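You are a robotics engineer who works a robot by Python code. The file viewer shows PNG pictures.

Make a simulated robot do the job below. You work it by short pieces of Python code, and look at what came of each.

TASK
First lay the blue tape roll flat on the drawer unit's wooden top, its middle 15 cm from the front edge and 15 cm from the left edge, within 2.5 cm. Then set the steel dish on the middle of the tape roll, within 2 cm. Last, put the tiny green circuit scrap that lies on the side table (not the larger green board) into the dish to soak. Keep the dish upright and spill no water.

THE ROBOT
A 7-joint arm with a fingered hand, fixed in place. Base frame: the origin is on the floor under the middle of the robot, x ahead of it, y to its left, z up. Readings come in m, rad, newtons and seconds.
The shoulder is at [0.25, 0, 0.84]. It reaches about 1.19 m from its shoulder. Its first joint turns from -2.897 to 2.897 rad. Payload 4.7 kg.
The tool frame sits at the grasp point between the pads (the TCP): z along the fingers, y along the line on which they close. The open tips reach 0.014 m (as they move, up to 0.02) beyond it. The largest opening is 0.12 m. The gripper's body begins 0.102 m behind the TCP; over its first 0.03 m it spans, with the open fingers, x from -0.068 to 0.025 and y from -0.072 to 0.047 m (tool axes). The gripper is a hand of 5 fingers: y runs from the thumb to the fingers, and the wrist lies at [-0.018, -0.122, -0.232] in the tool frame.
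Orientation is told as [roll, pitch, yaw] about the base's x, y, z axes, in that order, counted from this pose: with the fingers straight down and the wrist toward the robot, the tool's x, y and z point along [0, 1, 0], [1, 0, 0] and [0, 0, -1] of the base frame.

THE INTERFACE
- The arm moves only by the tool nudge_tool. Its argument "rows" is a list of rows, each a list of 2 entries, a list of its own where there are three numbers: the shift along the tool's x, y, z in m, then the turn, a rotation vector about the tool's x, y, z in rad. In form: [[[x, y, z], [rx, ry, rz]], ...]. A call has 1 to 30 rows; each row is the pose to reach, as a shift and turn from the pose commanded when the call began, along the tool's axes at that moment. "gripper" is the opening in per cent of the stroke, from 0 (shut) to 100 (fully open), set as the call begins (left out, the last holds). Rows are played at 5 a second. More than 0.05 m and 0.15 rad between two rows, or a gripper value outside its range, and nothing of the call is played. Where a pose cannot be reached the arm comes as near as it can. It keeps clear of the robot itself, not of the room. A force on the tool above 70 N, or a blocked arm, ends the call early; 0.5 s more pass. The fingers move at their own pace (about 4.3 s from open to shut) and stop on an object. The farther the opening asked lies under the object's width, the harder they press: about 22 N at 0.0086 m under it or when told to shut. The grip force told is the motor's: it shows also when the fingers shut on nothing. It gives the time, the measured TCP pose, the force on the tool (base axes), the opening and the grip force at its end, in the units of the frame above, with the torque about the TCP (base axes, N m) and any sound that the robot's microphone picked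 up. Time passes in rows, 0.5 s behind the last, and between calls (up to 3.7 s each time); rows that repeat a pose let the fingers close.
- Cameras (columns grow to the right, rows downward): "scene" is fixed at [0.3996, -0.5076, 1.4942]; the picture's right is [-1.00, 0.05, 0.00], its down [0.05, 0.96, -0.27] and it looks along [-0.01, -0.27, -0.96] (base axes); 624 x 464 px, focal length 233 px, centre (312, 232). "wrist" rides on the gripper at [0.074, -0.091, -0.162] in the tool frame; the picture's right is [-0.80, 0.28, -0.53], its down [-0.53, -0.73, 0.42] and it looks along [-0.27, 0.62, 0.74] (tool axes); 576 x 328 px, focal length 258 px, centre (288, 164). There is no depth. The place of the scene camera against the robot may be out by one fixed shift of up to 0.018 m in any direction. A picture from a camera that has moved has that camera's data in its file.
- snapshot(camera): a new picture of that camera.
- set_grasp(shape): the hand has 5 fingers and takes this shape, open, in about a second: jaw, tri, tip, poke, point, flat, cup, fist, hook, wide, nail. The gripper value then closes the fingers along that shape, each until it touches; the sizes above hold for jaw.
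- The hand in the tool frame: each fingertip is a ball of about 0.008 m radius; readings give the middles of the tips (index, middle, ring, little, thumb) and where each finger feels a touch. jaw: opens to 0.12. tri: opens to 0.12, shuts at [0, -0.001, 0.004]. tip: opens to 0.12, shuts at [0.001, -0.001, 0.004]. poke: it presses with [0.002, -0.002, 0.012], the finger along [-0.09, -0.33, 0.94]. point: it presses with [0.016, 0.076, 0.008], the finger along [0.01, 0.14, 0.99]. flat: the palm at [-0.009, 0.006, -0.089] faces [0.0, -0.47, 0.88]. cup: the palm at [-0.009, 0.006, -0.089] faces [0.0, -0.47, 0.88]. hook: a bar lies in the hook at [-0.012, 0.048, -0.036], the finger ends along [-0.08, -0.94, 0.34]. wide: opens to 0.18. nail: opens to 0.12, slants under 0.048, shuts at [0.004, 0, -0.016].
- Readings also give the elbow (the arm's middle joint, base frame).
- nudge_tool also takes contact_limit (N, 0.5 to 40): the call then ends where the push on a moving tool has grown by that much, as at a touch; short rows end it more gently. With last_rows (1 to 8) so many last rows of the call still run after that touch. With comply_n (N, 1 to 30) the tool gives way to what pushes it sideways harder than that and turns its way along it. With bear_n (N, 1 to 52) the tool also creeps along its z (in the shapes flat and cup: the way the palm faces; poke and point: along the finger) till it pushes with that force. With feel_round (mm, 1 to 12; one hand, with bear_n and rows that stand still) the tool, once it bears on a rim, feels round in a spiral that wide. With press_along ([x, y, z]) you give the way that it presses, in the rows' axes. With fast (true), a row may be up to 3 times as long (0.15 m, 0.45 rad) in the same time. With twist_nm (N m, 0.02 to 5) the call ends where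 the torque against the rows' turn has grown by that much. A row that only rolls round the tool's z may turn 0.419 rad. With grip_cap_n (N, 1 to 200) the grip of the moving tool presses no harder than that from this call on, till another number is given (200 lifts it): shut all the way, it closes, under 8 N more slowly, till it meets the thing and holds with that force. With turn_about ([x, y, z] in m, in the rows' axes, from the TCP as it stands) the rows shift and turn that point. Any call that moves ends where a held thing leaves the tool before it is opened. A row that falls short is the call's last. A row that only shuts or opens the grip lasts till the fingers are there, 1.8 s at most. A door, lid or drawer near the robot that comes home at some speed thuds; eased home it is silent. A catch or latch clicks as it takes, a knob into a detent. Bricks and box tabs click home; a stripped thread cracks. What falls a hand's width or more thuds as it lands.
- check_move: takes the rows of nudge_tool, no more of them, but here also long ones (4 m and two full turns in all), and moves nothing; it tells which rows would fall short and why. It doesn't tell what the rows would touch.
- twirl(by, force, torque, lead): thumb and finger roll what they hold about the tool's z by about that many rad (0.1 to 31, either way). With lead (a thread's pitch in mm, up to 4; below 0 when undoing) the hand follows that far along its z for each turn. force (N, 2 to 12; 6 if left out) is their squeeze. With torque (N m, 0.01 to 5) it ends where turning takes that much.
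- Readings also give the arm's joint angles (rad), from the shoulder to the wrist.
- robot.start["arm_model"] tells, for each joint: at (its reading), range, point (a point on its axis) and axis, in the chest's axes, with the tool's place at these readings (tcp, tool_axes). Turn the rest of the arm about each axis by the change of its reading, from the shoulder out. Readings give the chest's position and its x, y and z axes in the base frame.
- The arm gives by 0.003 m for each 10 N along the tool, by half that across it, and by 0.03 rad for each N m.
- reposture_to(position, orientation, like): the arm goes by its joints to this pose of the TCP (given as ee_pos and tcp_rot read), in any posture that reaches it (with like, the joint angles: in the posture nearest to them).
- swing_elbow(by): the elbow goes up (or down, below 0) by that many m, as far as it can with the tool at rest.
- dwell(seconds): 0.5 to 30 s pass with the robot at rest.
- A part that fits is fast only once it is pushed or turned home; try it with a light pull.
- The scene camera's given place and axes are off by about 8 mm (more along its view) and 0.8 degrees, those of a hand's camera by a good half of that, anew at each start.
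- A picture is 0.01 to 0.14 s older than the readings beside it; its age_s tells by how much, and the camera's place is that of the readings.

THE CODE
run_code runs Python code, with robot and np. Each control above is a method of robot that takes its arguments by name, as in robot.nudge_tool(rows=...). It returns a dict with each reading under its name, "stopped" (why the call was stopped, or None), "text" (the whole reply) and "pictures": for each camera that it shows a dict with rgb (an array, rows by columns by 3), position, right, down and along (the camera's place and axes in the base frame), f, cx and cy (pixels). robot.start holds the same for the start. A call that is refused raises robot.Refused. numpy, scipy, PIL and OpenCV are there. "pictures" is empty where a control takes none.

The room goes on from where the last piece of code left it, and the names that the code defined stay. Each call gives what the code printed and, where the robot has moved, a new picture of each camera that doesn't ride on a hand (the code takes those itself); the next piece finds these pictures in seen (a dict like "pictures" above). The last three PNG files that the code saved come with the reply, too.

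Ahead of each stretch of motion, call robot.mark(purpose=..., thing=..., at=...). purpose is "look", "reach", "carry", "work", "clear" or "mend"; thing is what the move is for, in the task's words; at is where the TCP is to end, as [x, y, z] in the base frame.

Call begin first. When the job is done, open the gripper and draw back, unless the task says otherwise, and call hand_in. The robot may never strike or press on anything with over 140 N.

Request:
begin()

```text
The code runs in /workdir/runs/start0.
clock: 0.0
ee_pos: [0.108, -0.5, 1.134]
tcp_rot: [0.0, 0.0, -0.001]
wrist_force: [-0.8, 0.4, -0.4]
wrist_torque: [0.0, 0.03, -0.01]
finger_gap: 0.1197
finger_force: 0.0
shape: jaw
fingertips: [[0.007, 0.068, 0.0041], [-0.0131, 0.0678, 0.0049], [-0.0336, 0.0685, -0.0002], [-0.0507, 0.0673, -0.0225], [-0.0002, -0.0692, 0.003]]
joint angles: [2.042, 0.227, 0.003, 1.299, 0.599, 1.883, -1.932]
elbow: [0.179, -0.1323, 1.3067]
chest position: [0.2498, 0.0004, 0.8394]
chest axes: [[1.0, 0.0002, -0.0001], [-0.0002, 1.0, 0.0001], [0.0001, -0.0001, 1.0]]
at 0 s; pictures: scene
```

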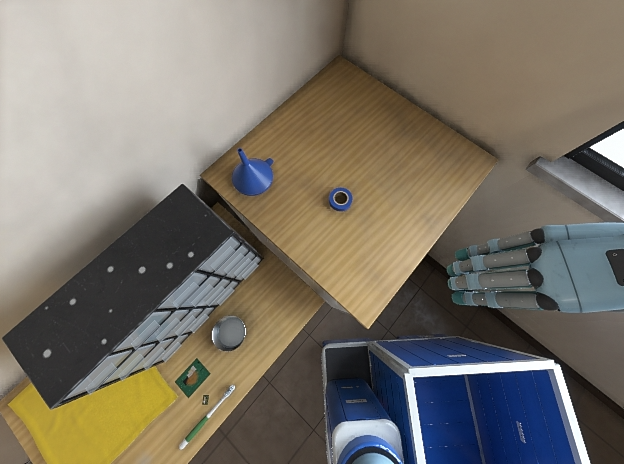

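```python
import numpy as np, cv2
from PIL import Image
print(robot.start.keys())
for k,v in robot.start.items():
    if k not in ('pictures','text'): print(k,v)
for k,p in robot.start['pictures'].items():
    print(k,{a:b for a,b in p.items() if a!='rgb'})
s=robot.snapshot(camera='scene'); w=robot.snapshot(camera='wrist')
print(s.keys())
S0=s['pictures']['scene']; W0=w['pictures']['wrist']
print({a:b for a,b in W0.items() if a!='rgb'})
Image.fromarray(S0['rgb']).resize((1872,1392),Image.LANCZOS).save('s.png')
Image.fromarray(W0['rgb']).resize((1152,656),Image.LANCZOS).save('w.png')
```

```text
dict_keys(['stopped', 'text', 'clock', 'ee_pos', 'tcp_rot', 'wrist_force', 'wrist_torque', 'finger_gap', 'finger_force', 'shape', 'fingertips', 'joint angles', 'elbow', 'chest position', 'chest axes', 'pictures', 'arm_model'])
stopped None
clock 0.0
ee_pos [0.108, -0.5, 1.134]
tcp_rot [0.0, 0.0, -0.001]
wrist_force [-0.8, 0.4, -0.4]
wrist_torque [0.0, 0.03, -0.01]
finger_gap 0.1197
finger_force 0.0
shape jaw
fingertips [[0.007, 0.068, 0.0041], [-0.0131, 0.0678, 0.0049], [-0.0336, 0.0685, -0.0002], [-0.0507, 0.0673, -0.0225], [-0.0002, -0.0692, 0.003]]
joint angles [2.042, 0.227, 0.003, 1.299, 0.599, 1.883, -1.932]
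elbow [0.179, -0.1323, 1.3067]
chest position [0.2498, 0.0004, 0.8394]
chest axes [[1.0, 0.0002, -0.0001], [-0.0002, 1.0, 0.0001], [0.0001, -0.0001, 1.0]]
arm_model {'at': [2.04169, 0.22602, 0.00332, 1.29852, 0.59865, 1.88286, -1.9319], 'range': [[-2.86234, 2.86234], [-1.46608, 2.05949], [-0.45379, 1.65806], [0.03491, 2.56563], [-2.86234, 2.86234], [-2.00713, 2.00713], [-3.00197, 3.00197]], 'point': [[0.0, 0.0001, -0.1599], [0.0, 0.0001, 0.0001], [-0.0248, -0.0486, 0.2377], [-0.0688, -0.1349, 0.4654], [-0.1307, -0.2564, 0.5139], [-0.2639, -0.5182, 0.5265], [-0.2218, -0.5182, 0.4706]], 'axis': [[0.0001, -0.0001, -1.0], [0.8912, -0.4536, 0.0001], [0.8912, -0.4536, 0.0001], [0.8912, -0.4536, 0.0001], [-0.4532, -0.8904, 0.043], [0.7472, -0.3531, 0.563], [0.6018, 0.0, -0.7987]], 'slides': [False, False, False, False, False, False, False], 'tcp': [-0.1415, -0.5004, 0.2942], 'tool_axes': [[-0.0001, 1.0, -0.0001], [1.0, 0.0001, 0.0], [0.0, -0.0001, -1.0]]}
scene {'position': array([ 0.3996, -0.5076,  1.4942]), 'right': array([-0.9987,  0.0516,  0.    ]), 'down': array([ 0.0497,  0.962 , -0.2684]), 'along': array([-0.0138, -0.268 , -0.9633]), 'f': 233.4, 'cx': 312.0, 'cy': 232.0, 'age_s': 0.1}
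wrist {'position': array([ 0.017 , -0.4268,  1.2956]), 'right': array([ 0.2796, -0.8034,  0.5256]), 'down': array([-0.7315, -0.5328, -0.4254]), 'along': array([ 0.6219, -0.2656, -0.7368]), 'f': 258.4, 'cx': 288.0, 'cy': 164.0, 'age_s': 0.082}
dict_keys(['stopped', 'text', 'taken', 'pictures'])
{'position': array([ 0.017 , -0.4268,  1.2956]), 'right': array([ 0.2796, -0.8034,  0.5256]), 'down': array([-0.7315, -0.5328, -0.4254]), 'along': array([ 0.6219, -0.2656, -0.7368]), 'f': 258.4, 'cx': 288.0, 'cy': 164.0, 'age_s': 0.082}
at 0 s; pictures: s.png, w.png
```

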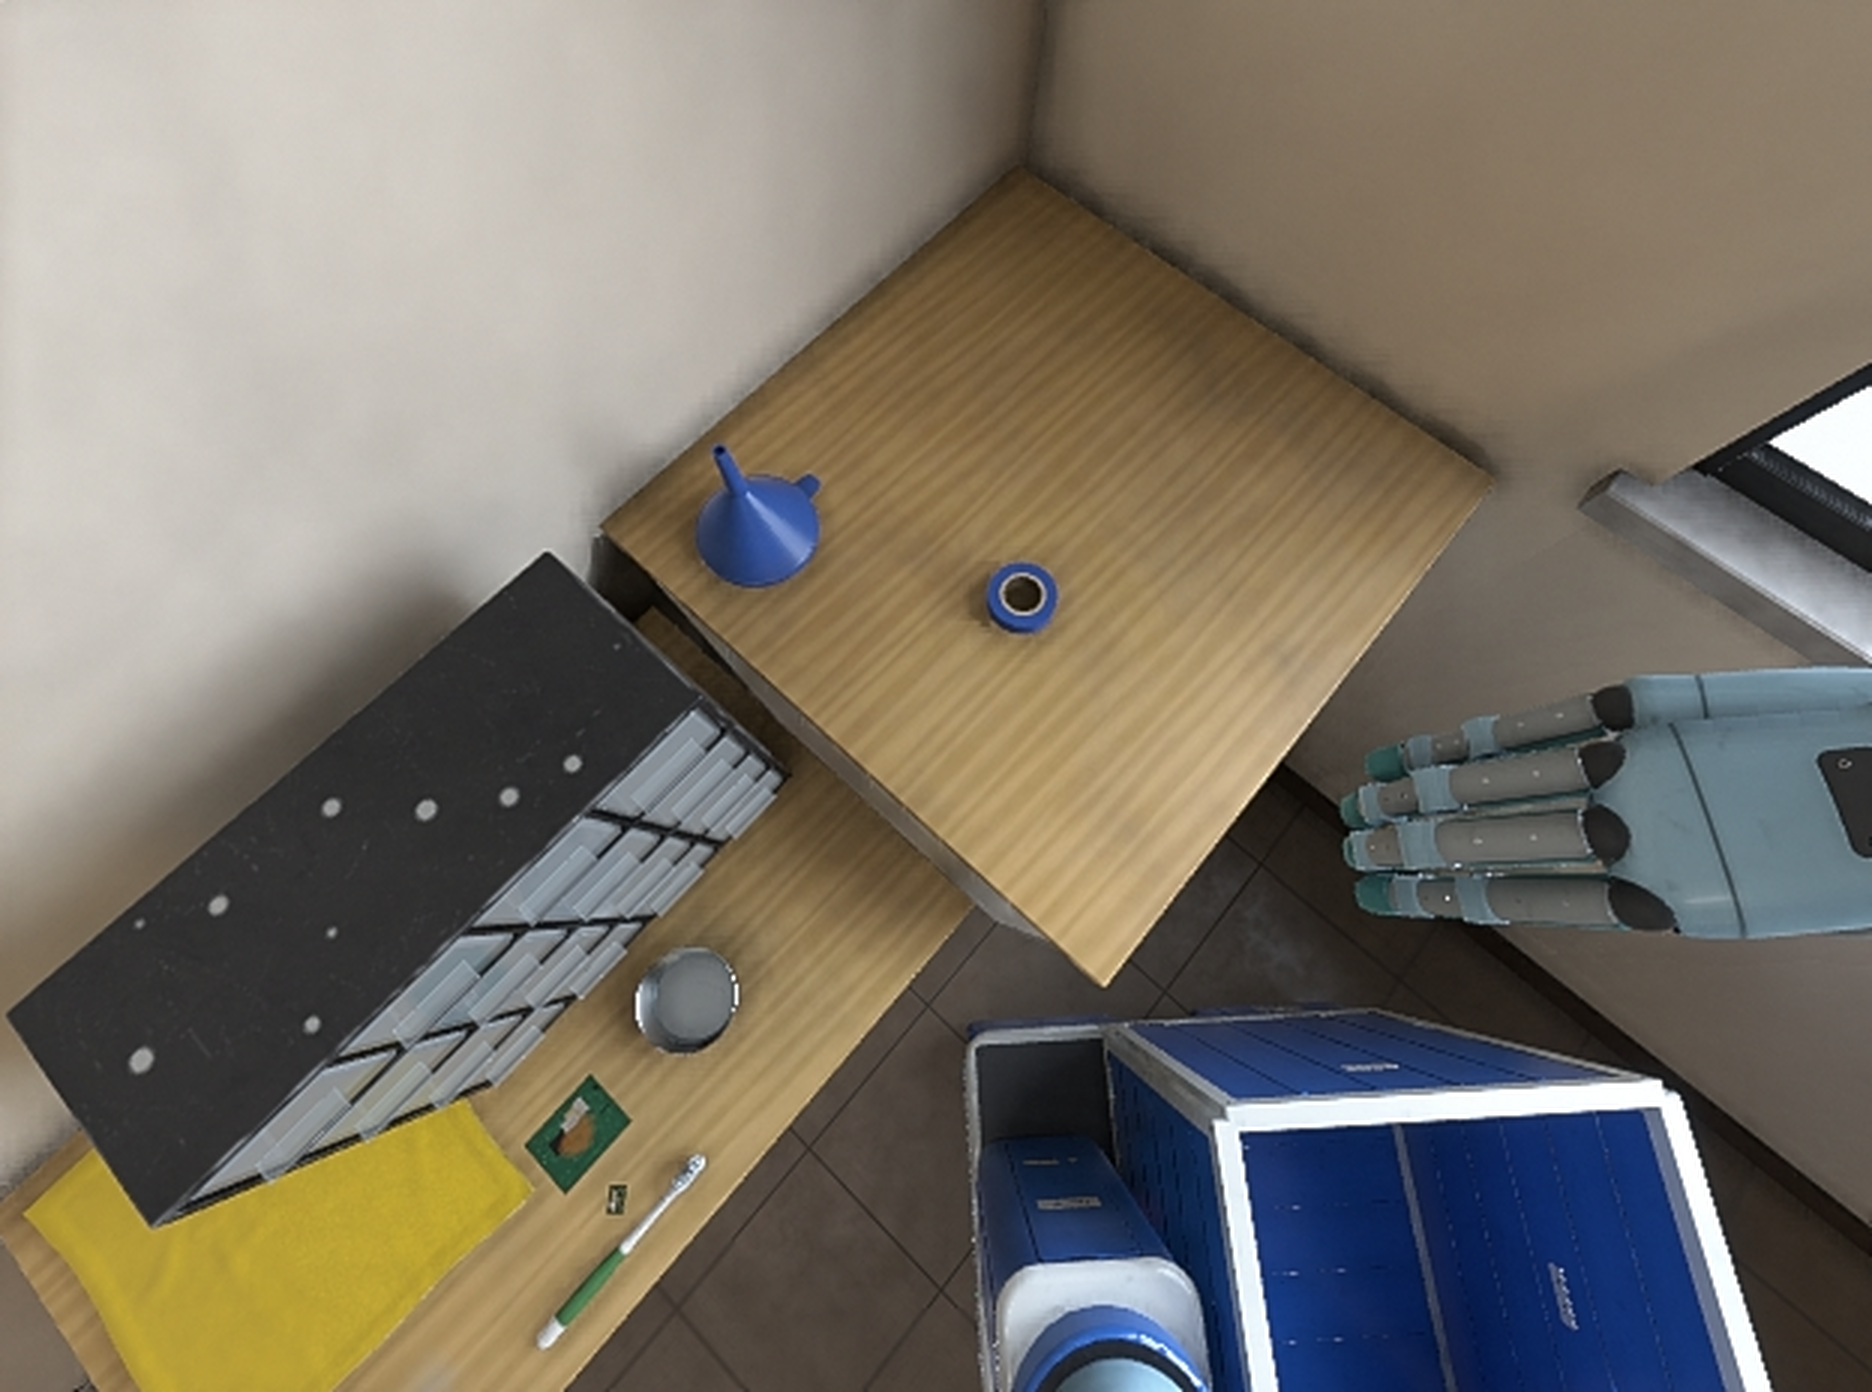

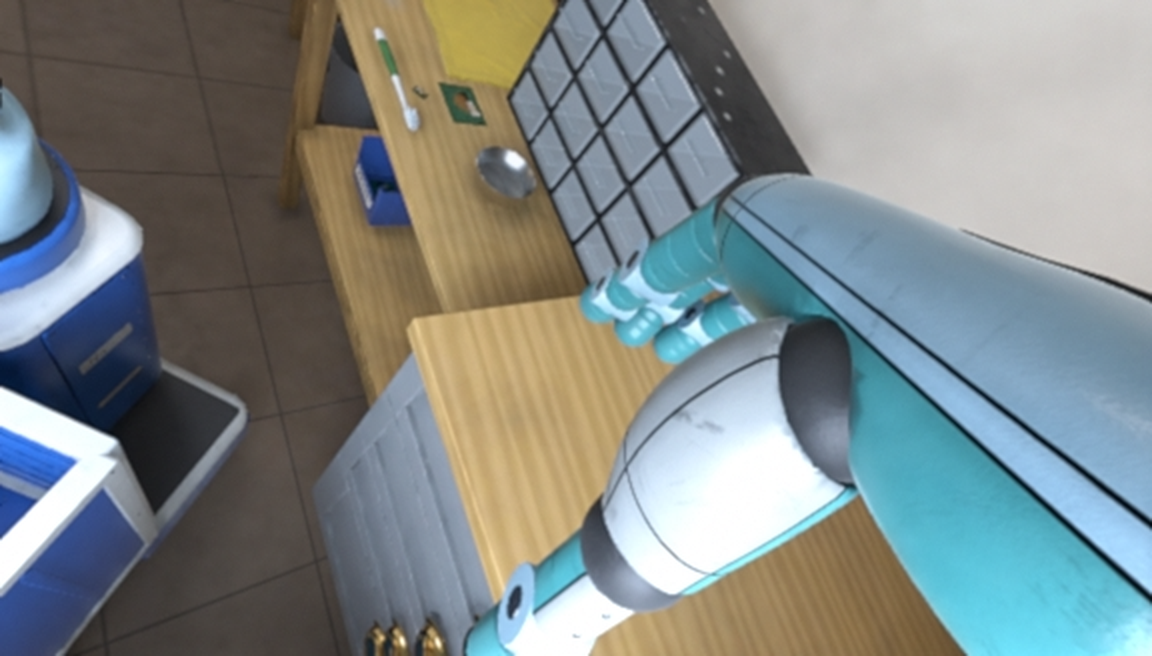

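```python
from PIL import ImageDraw
def crop(P,x0,y0,x1,y1,k,name,grid=10,marks=()):
    im=Image.fromarray(P['rgb']).crop((x0,y0,x1,y1)).resize(((x1-x0)*k,(y1-y0)*k),Image.BICUBIC)
    d=ImageDraw.Draw(im)
    if grid:
        for x in range((x0//grid+1)*grid,x1,grid):
            d.line([((x-x0)*k,0),((x-x0)*k,8)],fill=(255,0,0)); d.text(((x-x0)*k+2,8),str(x),fill=(255,0,0))
        for y in range((y0//grid+1)*grid,y1,grid):
            d.line([(0,(y-y0)*k),(8,(y-y0)*k)],fill=(255,0,0)); d.text((10,(y-y0)*k-4),str(y),fill=(255,0,0))
    for m in marks:
        u,v=(m[0]-x0)*k,(m[1]-y0)*k
        d.ellipse([u-1.5,v-1.5,u+1.5,v+1.5],fill=(255,0,255))
    im.save(name)
def ray(P,u,v):
    d=np.array(P['along'])+np.array(P['right'])*(u-P['cx'])/P['f']+np.array(P['down'])*(v-P['cy'])/P['f']
    return np.array(P['position']),d/np.linalg.norm(d)
def onz(P,u,v,z):
    o,d=ray(P,u,v); return o+d*(z-o[2])/d[2]
def proj(P,X):
    r=np.array(X)-P['position']; z=r@P['along']
    return np.stack([P['cx']+P['f']*(r@P['right'])/z,P['cy']+P['f']*(r@P['down'])/z],-1)
def tri(*obs):
    A=np.zeros((3,3));b=np.zeros(3)
    for P,u,v in obs:
        o,d=ray(P,u,v);M=np.eye(3)-np.outer(d,d);A+=M;b+=M@o
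    X=np.linalg.solve(A,b)
    return X,[np.round(proj(P,X)-[u,v],1) for P,u,v in obs]
crop(S0,160,300,270,460,8,'a.png')
crop(W0,170,0,300,120,9,'b.png')
crop(S0,310,170,390,340,7,'c.png')
```

```text
at 0 s; pictures: a.png, b.png, c.png
```

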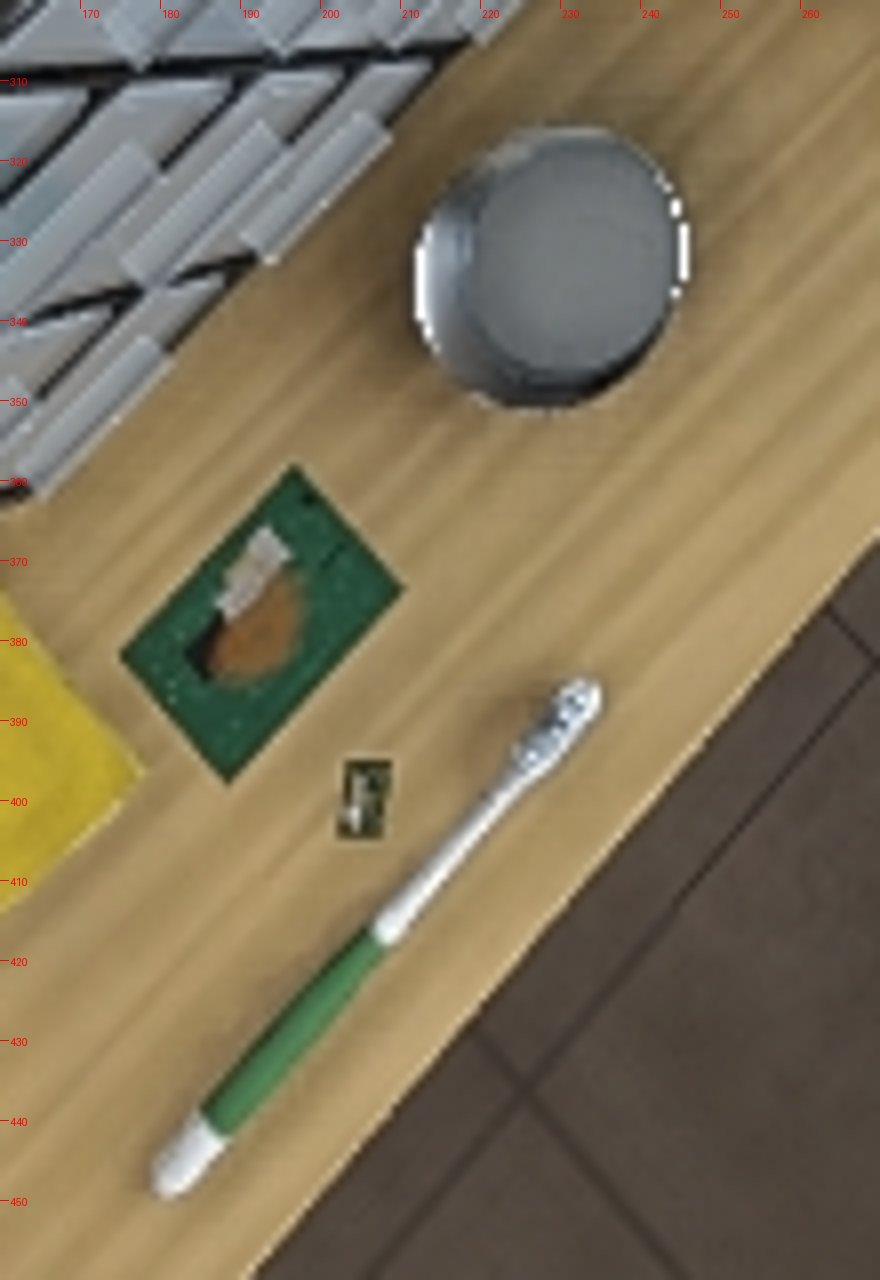

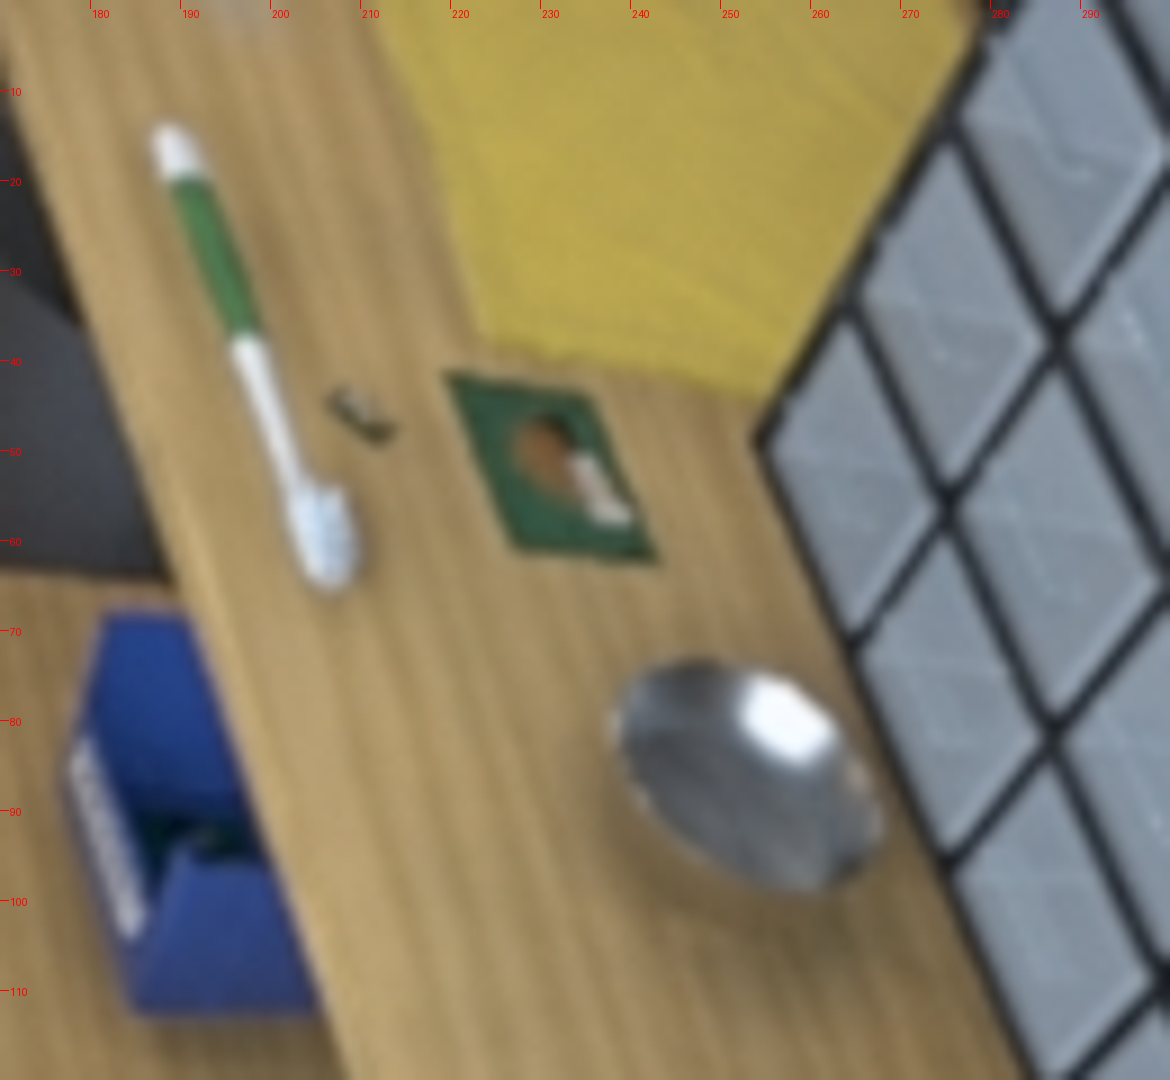

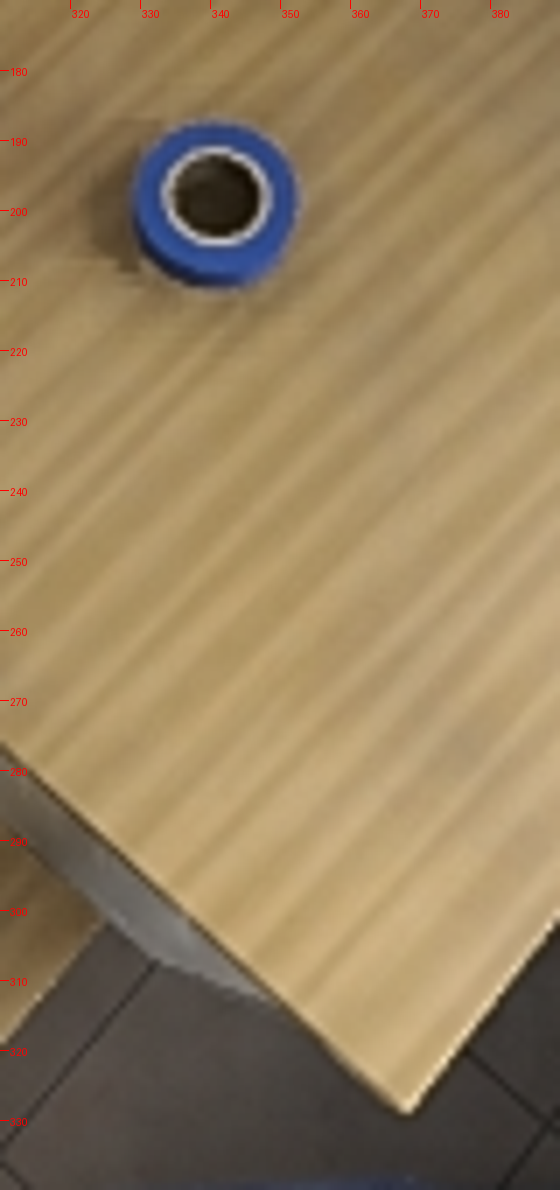

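```python
pairs={'A':((196.7,358),(243.5,62.5)),'B':((210.5,373.5),(227,61)),'C':((188.5,398),(219.2,41.2)),'D':((174.8,381.8),(235,43.5)),
'scrap':((205.6,399.8),(210.2,46.2)),'tb1':((207.3,417),(197.5,37.5)),'tb2':((186.5,440.5),(190.8,19.5)),'dish':((229,333.4),(253,86.2)),'corner':((368.3,329),(206.5,159.5))}
for k,(a,b) in pairs.items():
    X,e=tri((S0,*a),(W0,*b)); print(k,X.round(4),e)
crop(W0,150,130,320,328,6,'a.png')
crop(S0,180,40,510,340,4,'b.png',grid=20)
crop(S0,430,210,624,320,7,'c.png',marks=[proj(S0,np.array([0.108,-0.5,1.134])+np.array([t[1],t[0],-t[2]])) for t in robot.start['fingertips']])
```

```text
A [ 0.7446 -0.3556  0.7383] [array([ 0.2, -0.8]), array([-0.4, -0.5])]
B [ 0.7017 -0.3139  0.738 ] [array([ 0.2, -1.1]), array([-0.6, -0.7])]
C [ 0.7596 -0.2563  0.7373] [array([ 0.4, -1.6]), array([-0.7, -1. ])]
D [ 0.8037 -0.2965  0.735 ] [array([ 0.2, -0.9]), array([-0.4, -0.5])]
scrap [ 0.7111 -0.2493  0.7382] [array([ 0.3, -1.4]), array([-0.7, -0.9])]
tb1 [ 0.7014 -0.2097  0.7438] [array([ 0.2, -1.3]), array([-0.6, -0.8])]
tb2 [ 0.7539 -0.1581  0.7421] [array([ 0.3, -1.3]), array([-0.6, -0.8])]
dish [ 0.6437 -0.4215  0.7665] [array([ 0.2, -1. ]), array([-0.6, -0.6])]
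corner [ 0.2671 -0.4271  0.8863] [array([ 0. , -0.5]), array([-0.4, -0.4])]
at 0 s; pictures: a.png, b.png, c.png
```

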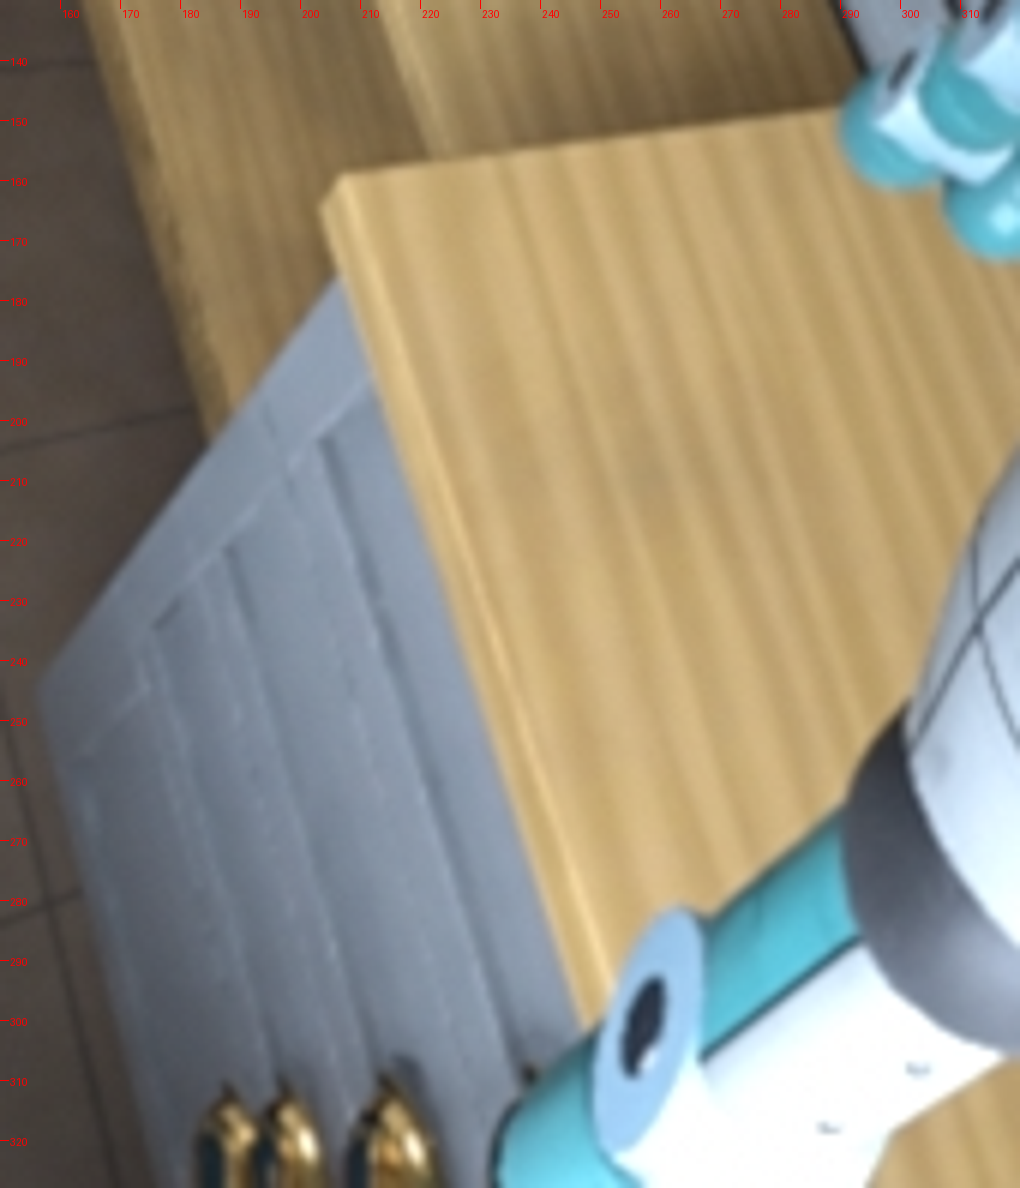

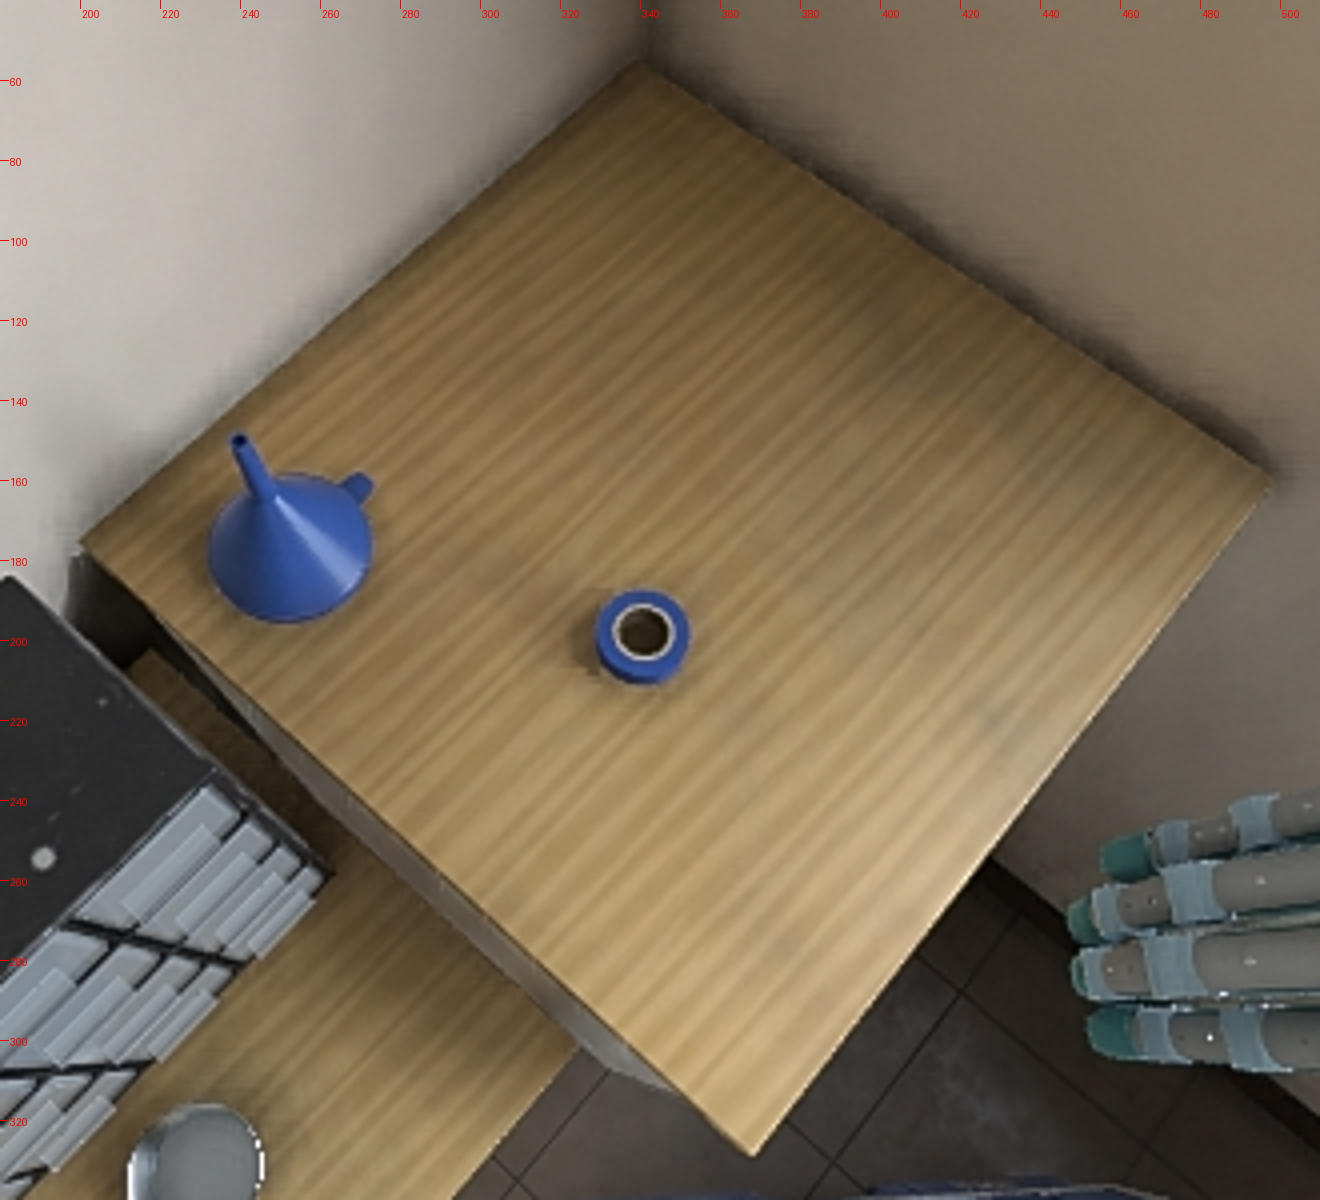

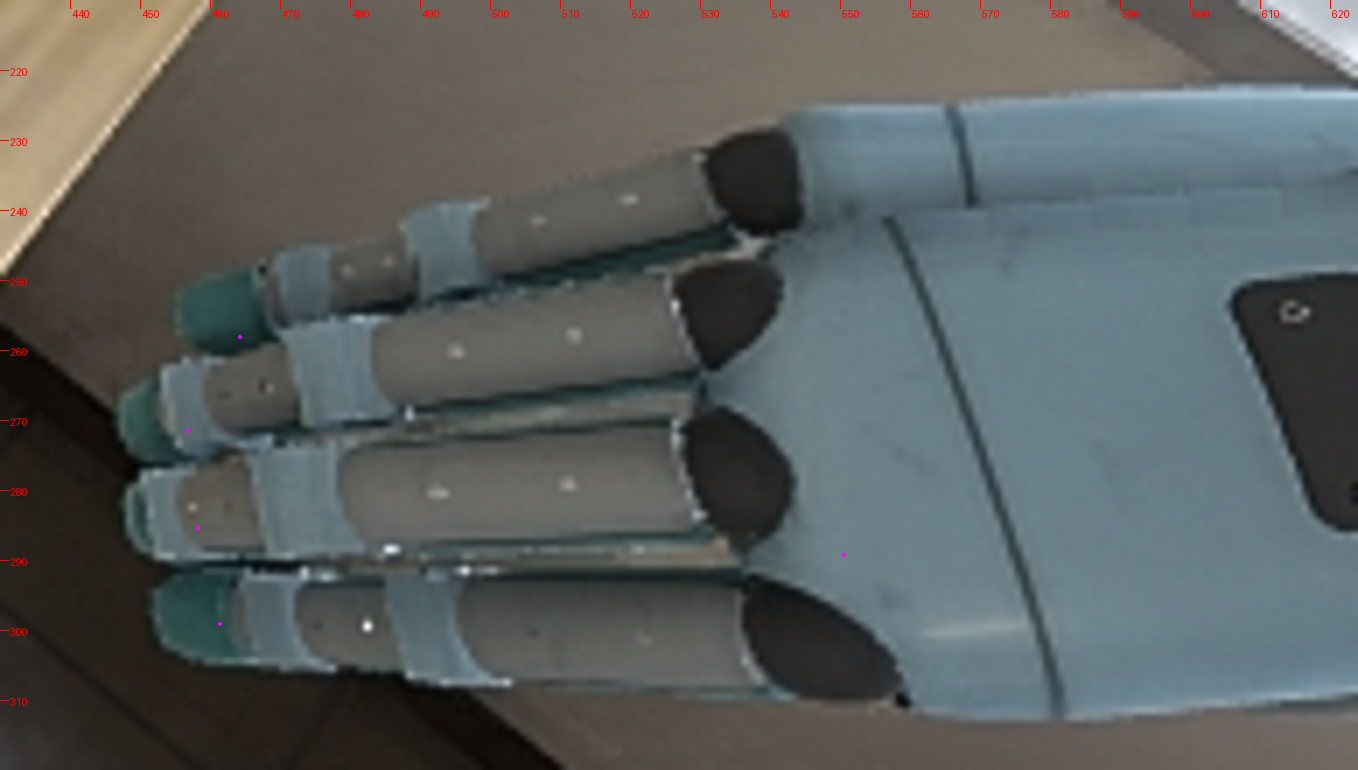

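```python
zt=0.886
C={k:onz(S0,*p,zt) for k,p in dict(FL=(368.3,329),FR=(498.5,161),BR=(339.5,55),BL=(199.5,176)).items()}
for k in C: print(k,C[k].round(4))
for a,b in (('FL','FR'),('BL','BR'),('FL','BL'),('FR','BR')):
    d=C[b]-C[a]; print(a,b,np.linalg.norm(d).round(4),np.degrees(np.arctan2(d[1],d[0])).round(2))
for h in (0.015,0.02,0.025):
    c=onz(S0,340.9,197.8,zt+h); print(h,c.round(4),np.linalg.norm(onz(S0,329,197.8,zt+h)-onz(S0,352.8,197.8,zt+h)), proj(S0,c+[0,0.032,-h]),proj(S0,c+[0,0.032,0]),proj(S0,c+[0,-0.032,0]))
print('dish',[onz(S0,*p,0.7665).round(4) for p in ((211.7,335),(246.2,331),(230,315.6),(228,351.2))])
print('scrap',[onz(S0,*p,0.738).round(4) for p in ((203,395),(209,395),(208,404.7),(202,404.7))])
print('funnel',onz(S0,252.5,177,zt))
# organiser
print('org bottom', onz(S0,263,258.5,0.737), onz(S0,163,362.5,0.737), onz(W0,253.5,49,0.737))
for z in (1.0,1.05,1.1): print(z,[onz(S0,*p,z).round(3) for p in ((233.5,232),(182.5,184),(3,338),(52,408.5))])
tips=np.array(robot.start['fingertips'])
crop(W0,220,110,400,328,5,'a.png',marks=[proj(W0,np.array([0.108,-0.5,1.134])+np.array([t[1],t[0],-t[2]])) for t in tips])
crop(S0,320,180,365,220,20,'b.png')
```

```text
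FL [ 0.2672 -0.426   0.886 ]
FR [-0.1709 -0.8659  0.886 ]
BR [ 0.2642 -1.3013  0.886 ]
BL [ 0.7079 -0.8619  0.886 ]
FL FR 0.6208 -134.88
BL BR 0.6244 -135.28
FL BL 0.6199 -44.69
FR BR 0.6155 -45.02
0.015 [ 0.3067 -0.7661  0.901 ] 0.06546853755636273 [341.22523742 210.66201843] [341.8919388  208.69171944] [339.91902579 187.21742997]
0.02 [ 0.3075 -0.7639  0.906 ] 0.0649167123915249 [341.01054401 211.41216119] [341.90055224 208.78547298] [339.9108624 187.1285751]
0.025 [ 0.3082 -0.7617  0.911 ] 0.06436488722668707 [340.79545575 212.16368356] [341.90931541 208.88085624] [339.90256091 187.03821709]
dish [array([ 0.6938, -0.4172,  0.7665]), array([ 0.5947, -0.4228,  0.7665]), array([ 0.6434, -0.4675,  0.7665]), array([ 0.645 , -0.3722,  0.7665])]
scrap [array([ 0.7198, -0.2581,  0.738 ]), array([ 0.703 , -0.2572,  0.738 ]), array([ 0.7042, -0.2337,  0.738 ]), array([ 0.7209, -0.2346,  0.738 ])]
funnel [ 0.55440094 -0.85077149  0.886     ]
org bottom [ 0.55313932 -0.6368321   0.737     ] [ 0.8427161 -0.3464588  0.737    ] [ 0.8401066  -0.35554668  0.737     ]
1.0 [array([ 0.565, -0.654,  1.   ]), array([ 0.688, -0.777,  1.   ]), array([ 1.006, -0.462,  1.   ]), array([ 0.881, -0.337,  1.   ])]
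1.05 [array([ 0.548, -0.639,  1.05 ]), array([ 0.659, -0.749,  1.05 ]), array([ 0.944, -0.466,  1.05 ]), array([ 0.832, -0.354,  1.05 ])]
1.1 [array([ 0.531, -0.624,  1.1  ]), array([ 0.63 , -0.722,  1.1  ]), array([ 0.883, -0.471,  1.1  ]), array([ 0.784, -0.372,  1.1  ])]
at 0 s; pictures: a.png, b.png
```

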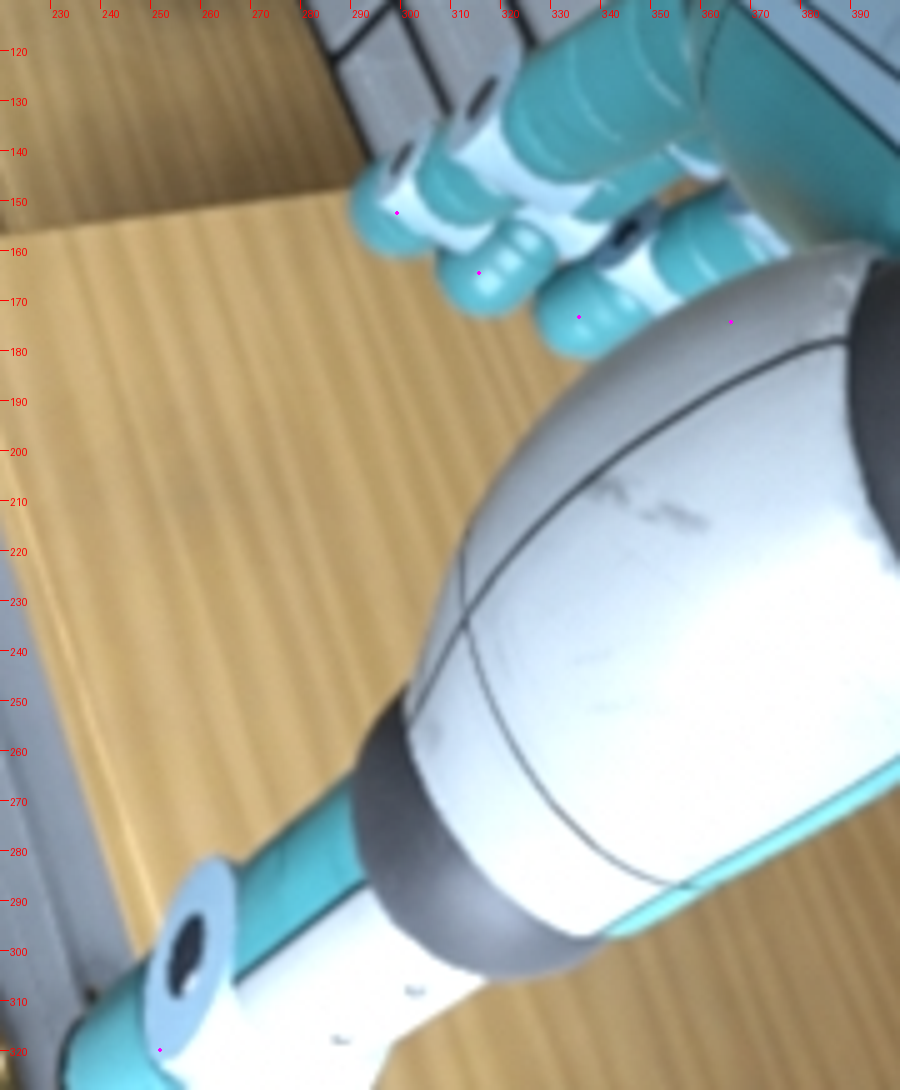

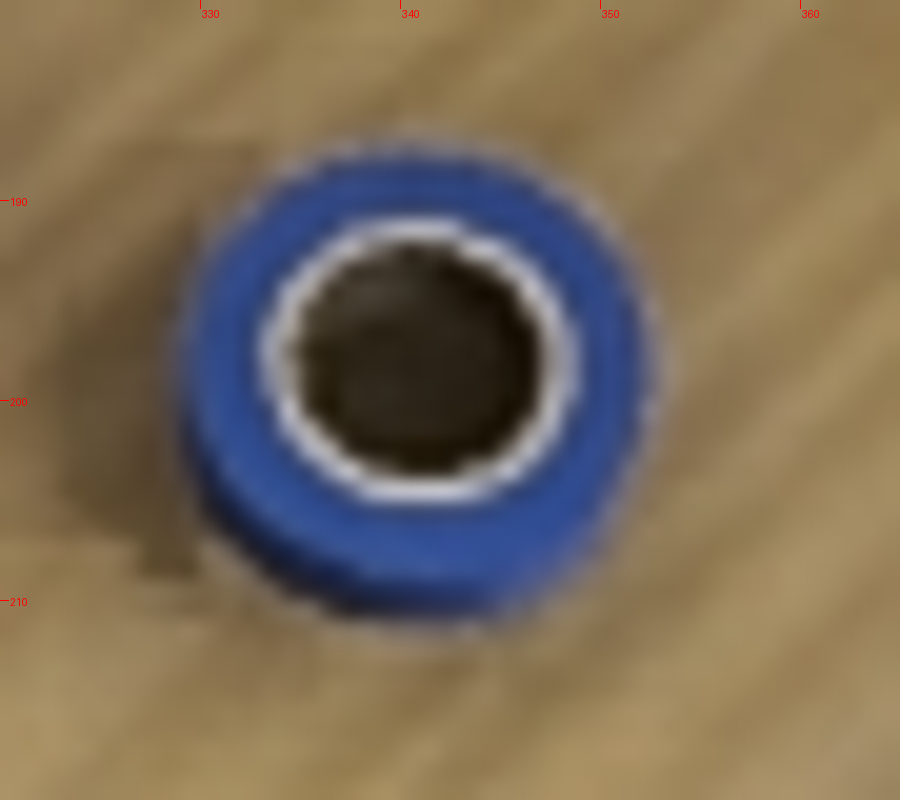

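```python
from scipy.spatial.transform import Rotation as Rot, Slerp
from scipy.interpolate import CubicSpline, PchipInterpolator
R0=np.array([[0,1,0],[1,0,0],[0,0,-1.]]).T
def Rof(rpy): return Rot.from_euler('xyz',rpy).as_matrix()@R0
def Ryaw(deg): return Rof([0,0,np.radians(deg)])
cmd={'p':np.array([0.108,-0.5,1.134]),'R':Rof([0,0,0])}
def torows(poses):
    return [[(cmd['R'].T@(p-cmd['p'])).tolist(),Rot.from_matrix(cmd['R'].T@R).as_rotvec().tolist()] for p,R in poses]
def ease(t): return 0.5-0.5*np.cos(np.pi*t)
def bez(P,s):
    P=[np.array(p,float) for p in P]
    while len(P)>1: P=[a+(b-a)*s for a,b in zip(P[:-1],P[1:])]
    return P[0]
def path(ctrl,R1=None,n=10,rspan=(0,1)):
    P=[cmd['p']]+list(ctrl); R1=cmd['R'] if R1 is None else R1
    ss=np.linspace(0,1,400); pts=np.array([bez(P,s) for s in ss])
    L=np.r_[0,np.cumsum(np.linalg.norm(np.diff(pts,axis=0),axis=1))]; L=L/max(L[-1],1e-9)
    sl=Slerp([0,1],Rot.from_matrix([cmd['R'],R1])); out=[]
    for i in range(1,n+1):
        e=ease(i/n); p=np.array([np.interp(e,L,pts[:,k]) for k in range(3)])
        r=ease(np.clip((i/n-rspan[0])/(rspan[1]-rspan[0]),0,1))
        out.append((p,sl(r).as_matrix()))
    return out
log=[]
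def go(poses,**kw):
    r=robot.nudge_tool(rows=torows(poses),**kw); log.append(r)
    if r['stopped'] or 'bear_n' in kw:
        cmd['p']=np.array(r['ee_pos']); cmd['R']=poses[-1][1] if np.linalg.norm(Rot.from_matrix(poses[-1][1].T@Rof(r['tcp_rot'])).as_rotvec())<0.02 else Rof(r['tcp_rot'])
    else: cmd['p'],cmd['R']=poses[-1]
    print(r['text']); return r
def chk(p,R): 
    r=robot.check_move(rows=torows([(np.array(p),R)])); print(p,r['text'])
chk([0.307,-0.762,0.905],Ryaw(0)); chk([0.267,-0.638,0.905],Ryaw(0)); chk([0.644,-0.421,0.76],Ryaw(45)); chk([0.267,-0.638,0.93],Ryaw(45)); chk([0.711,-0.249,0.74],Ryaw(-3))
am=robot.start['arm_model']; ch=np.array(robot.start['chest position'])
def fk(q):
    T=np.eye(4); pts=[]
    for i in range(7):
        a=np.array(am['axis'][i]); a/=np.linalg.norm(a); p=np.array(am['point'][i])
        pts.append((T@np.r_[p,1])[:3]+ch)
        Ri=Rot.from_rotvec(a*(q[i]-am['at'][i])).as_matrix(); Ti=np.eye(4); Ti[:3,:3]=Ri; Ti[:3,3]=p-Ri@p; T=T@Ti
    return (T@np.r_[am['tcp'],1])[:3]+ch, T[:3,:3]@np.array(am['tool_axes']).T, np.array(pts)
from scipy.optimize import least_squares
def ik(p,R,q0):
    rg=np.array(am['range'])
    def f(q):
        a,b,_=fk(q); return np.r_[a-p,0.3*Rot.from_matrix(b.T@R).as_rotvec(),0.002*(q-q0)]
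    s=least_squares(f,q0,bounds=(rg[:,0],rg[:,1])); return s.x,np.linalg.norm(s.fun[:6])
q0=np.array(am['at'])
for p,y in (([0.307,-0.762,0.905],0),([0.307,-0.762,0.905],-30),([0.267,-0.638,0.905],0),([0.644,-0.421,0.76],45),([0.644,-0.421,0.96],45),([0.644,-0.421,0.76],25),([0.267,-0.638,0.95],45),([0.267,-0.638,0.95],0),([0.711,-0.249,0.74],-3)):
    q,e=ik(np.array(p),Ryaw(y),q0); print(p,y,q.round(2),round(e,4),fk(q)[2][[3,5]].round(2).tolist())
```

```text
[0.307, -0.762, 0.905] every row is in reach
fingertips at the last pose, as now bent (base frame): [[0.376, -0.755, 0.901], [0.376, -0.775, 0.9], [0.377, -0.795, 0.905], [0.375, -0.813, 0.927], [0.239, -0.762, 0.902]]
[0.267, -0.638, 0.905] every row is in reach
fingertips at the last pose, as now bent (base frame): [[0.336, -0.631, 0.901], [0.336, -0.651, 0.9], [0.337, -0.671, 0.905], [0.335, -0.689, 0.927], [0.199, -0.638, 0.902]]
[0.644, -0.421, 0.76] every row is in reach
fingertips at the last pose, as now bent (base frame): [[0.688, -0.368, 0.756], [0.702, -0.383, 0.755], [0.717, -0.396, 0.76], [0.728, -0.41, 0.782], [0.596, -0.47, 0.757]]
[0.267, -0.638, 0.93] every row is in reach
fingertips at the last pose, as now bent (base frame): [[0.311, -0.585, 0.926], [0.325, -0.6, 0.925], [0.34, -0.613, 0.93], [0.351, -0.627, 0.952], [0.219, -0.687, 0.927]]
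[0.711, -0.249, 0.74] every row is in reach
fingertips at the last pose, as now bent (base frame): [[0.78, -0.246, 0.736], [0.779, -0.266, 0.735], [0.779, -0.286, 0.74], [0.776, -0.304, 0.762], [0.643, -0.246, 0.737]]
[0.307, -0.762, 0.905] 0 [ 1.65  0.69  0.06  1.02  0.65  1.47 -1.75] 0.0 [[0.22, -0.35, 1.18], [0.18, -0.78, 1.14]]
[0.307, -0.762, 0.905] -30 [ 1.65  0.5   0.13  1.25  0.67  1.06 -1.4 ] 0.0 [[0.23, -0.29, 1.23], [0.19, -0.72, 1.14]]
[0.267, -0.638, 0.905] 0 [ 1.73  0.36  0.18  1.41  0.65  1.37 -1.92] 0.0 [[0.21, -0.24, 1.26], [0.14, -0.66, 1.14]]
[0.644, -0.421, 0.76] 45 [ 1.02  0.3   0.36  1.62  0.7   1.15 -2.19] 0.0 [[0.38, -0.22, 1.24], [0.57, -0.52, 0.99]]
[0.644, -0.421, 0.96] 45 [ 1.02  0.23  0.16  1.5   0.63  1.45 -1.95] 0.0 [[0.35, -0.16, 1.29], [0.57, -0.52, 1.19]]
[0.644, -0.421, 0.76] 25 [ 1.03  0.21  0.39  1.72  0.83  0.94 -2.02] 0.0 [[0.36, -0.19, 1.26], [0.54, -0.49, 0.99]]
[0.267, -0.638, 0.95] 45 [ 1.65  0.56  0.07  1.12  0.42  1.88 -2.4 ] 0.0 [[0.23, -0.31, 1.22], [0.19, -0.74, 1.18]]
[0.267, -0.638, 0.95] 0 [ 1.73  0.36  0.13  1.36  0.64  1.44 -1.87] 0.0 [[0.21, -0.23, 1.26], [0.14, -0.66, 1.18]]
[0.711, -0.249, 0.74] -3 [ 0.66 -0.11  0.58  1.99  1.23  0.37 -1.71] 0.0001 [[0.35, -0.07, 1.28], [0.59, -0.26, 0.97]]
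at 0 s; pictures: scene
```

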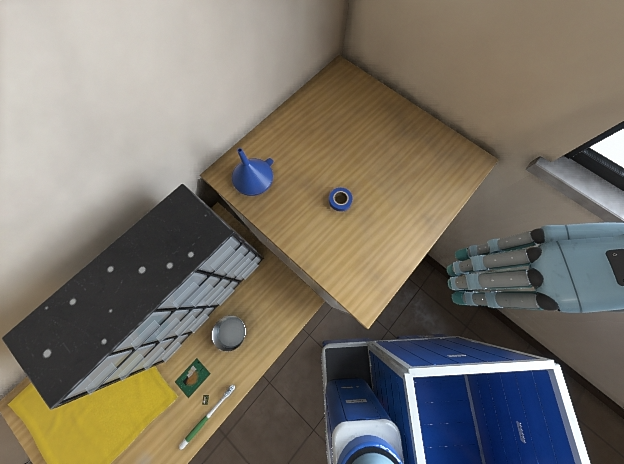

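```python
robot.mark(purpose='reach',thing='blue tape roll',at=[0.306,-0.758,0.908])
r=go(path([[0.29,-0.74,1.08],[0.306,-0.758,0.975]],n=13),gripper=78)
def snap():
    return robot.snapshot(camera='scene')['pictures']['scene'],robot.snapshot(camera='wrist')['pictures']['wrist']
def tipsw(r): return np.array(r['ee_pos'])+np.array(r['fingertips'])@Rof(r['tcp_rot']).T
S1,W1=snap(); r1=r
crop(W1,0,0,576,328,2,'a.png',grid=50,marks=[proj(W1,[0.3075,-0.764,0.906])]+list(proj(W1,tipsw(r))))
crop(S1,280,130,440,260,7,'b.png',marks=list(proj(S1,tipsw(r))))
```

```text
clock: 3.1
ee_pos: [0.3067, -0.7582, 0.975]
tcp_rot: [0.002, 0.0, -0.001]
wrist_force: [0.6, 0.3, 0.1]
wrist_torque: [0.03, 0.03, 0.03]
finger_gap: 0.0938
finger_force: 0.0
shape: jaw
fingertips: [[0.0073, 0.0548, 0.0045], [-0.0121, 0.0556, 0.0046], [-0.0327, 0.0559, 0.0], [-0.0512, 0.0573, -0.017], [-0.0001, -0.0569, 0.0032]]
joint angles: [1.655, 0.684, 0.028, 0.908, 0.642, 1.583, -1.667]
elbow: [0.2203, -0.3435, 1.1864]
joints allow a turn about the tool's z of: [3.491, -0.349]
chest position: [0.2499, 0.0003, 0.8394]
chest axes: [[1.0, 0.0, -0.0001], [0.0, 1.0, 0.0002], [0.0001, -0.0002, 1.0]]
at 3 s; pictures: scene, a.png, b.png
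```

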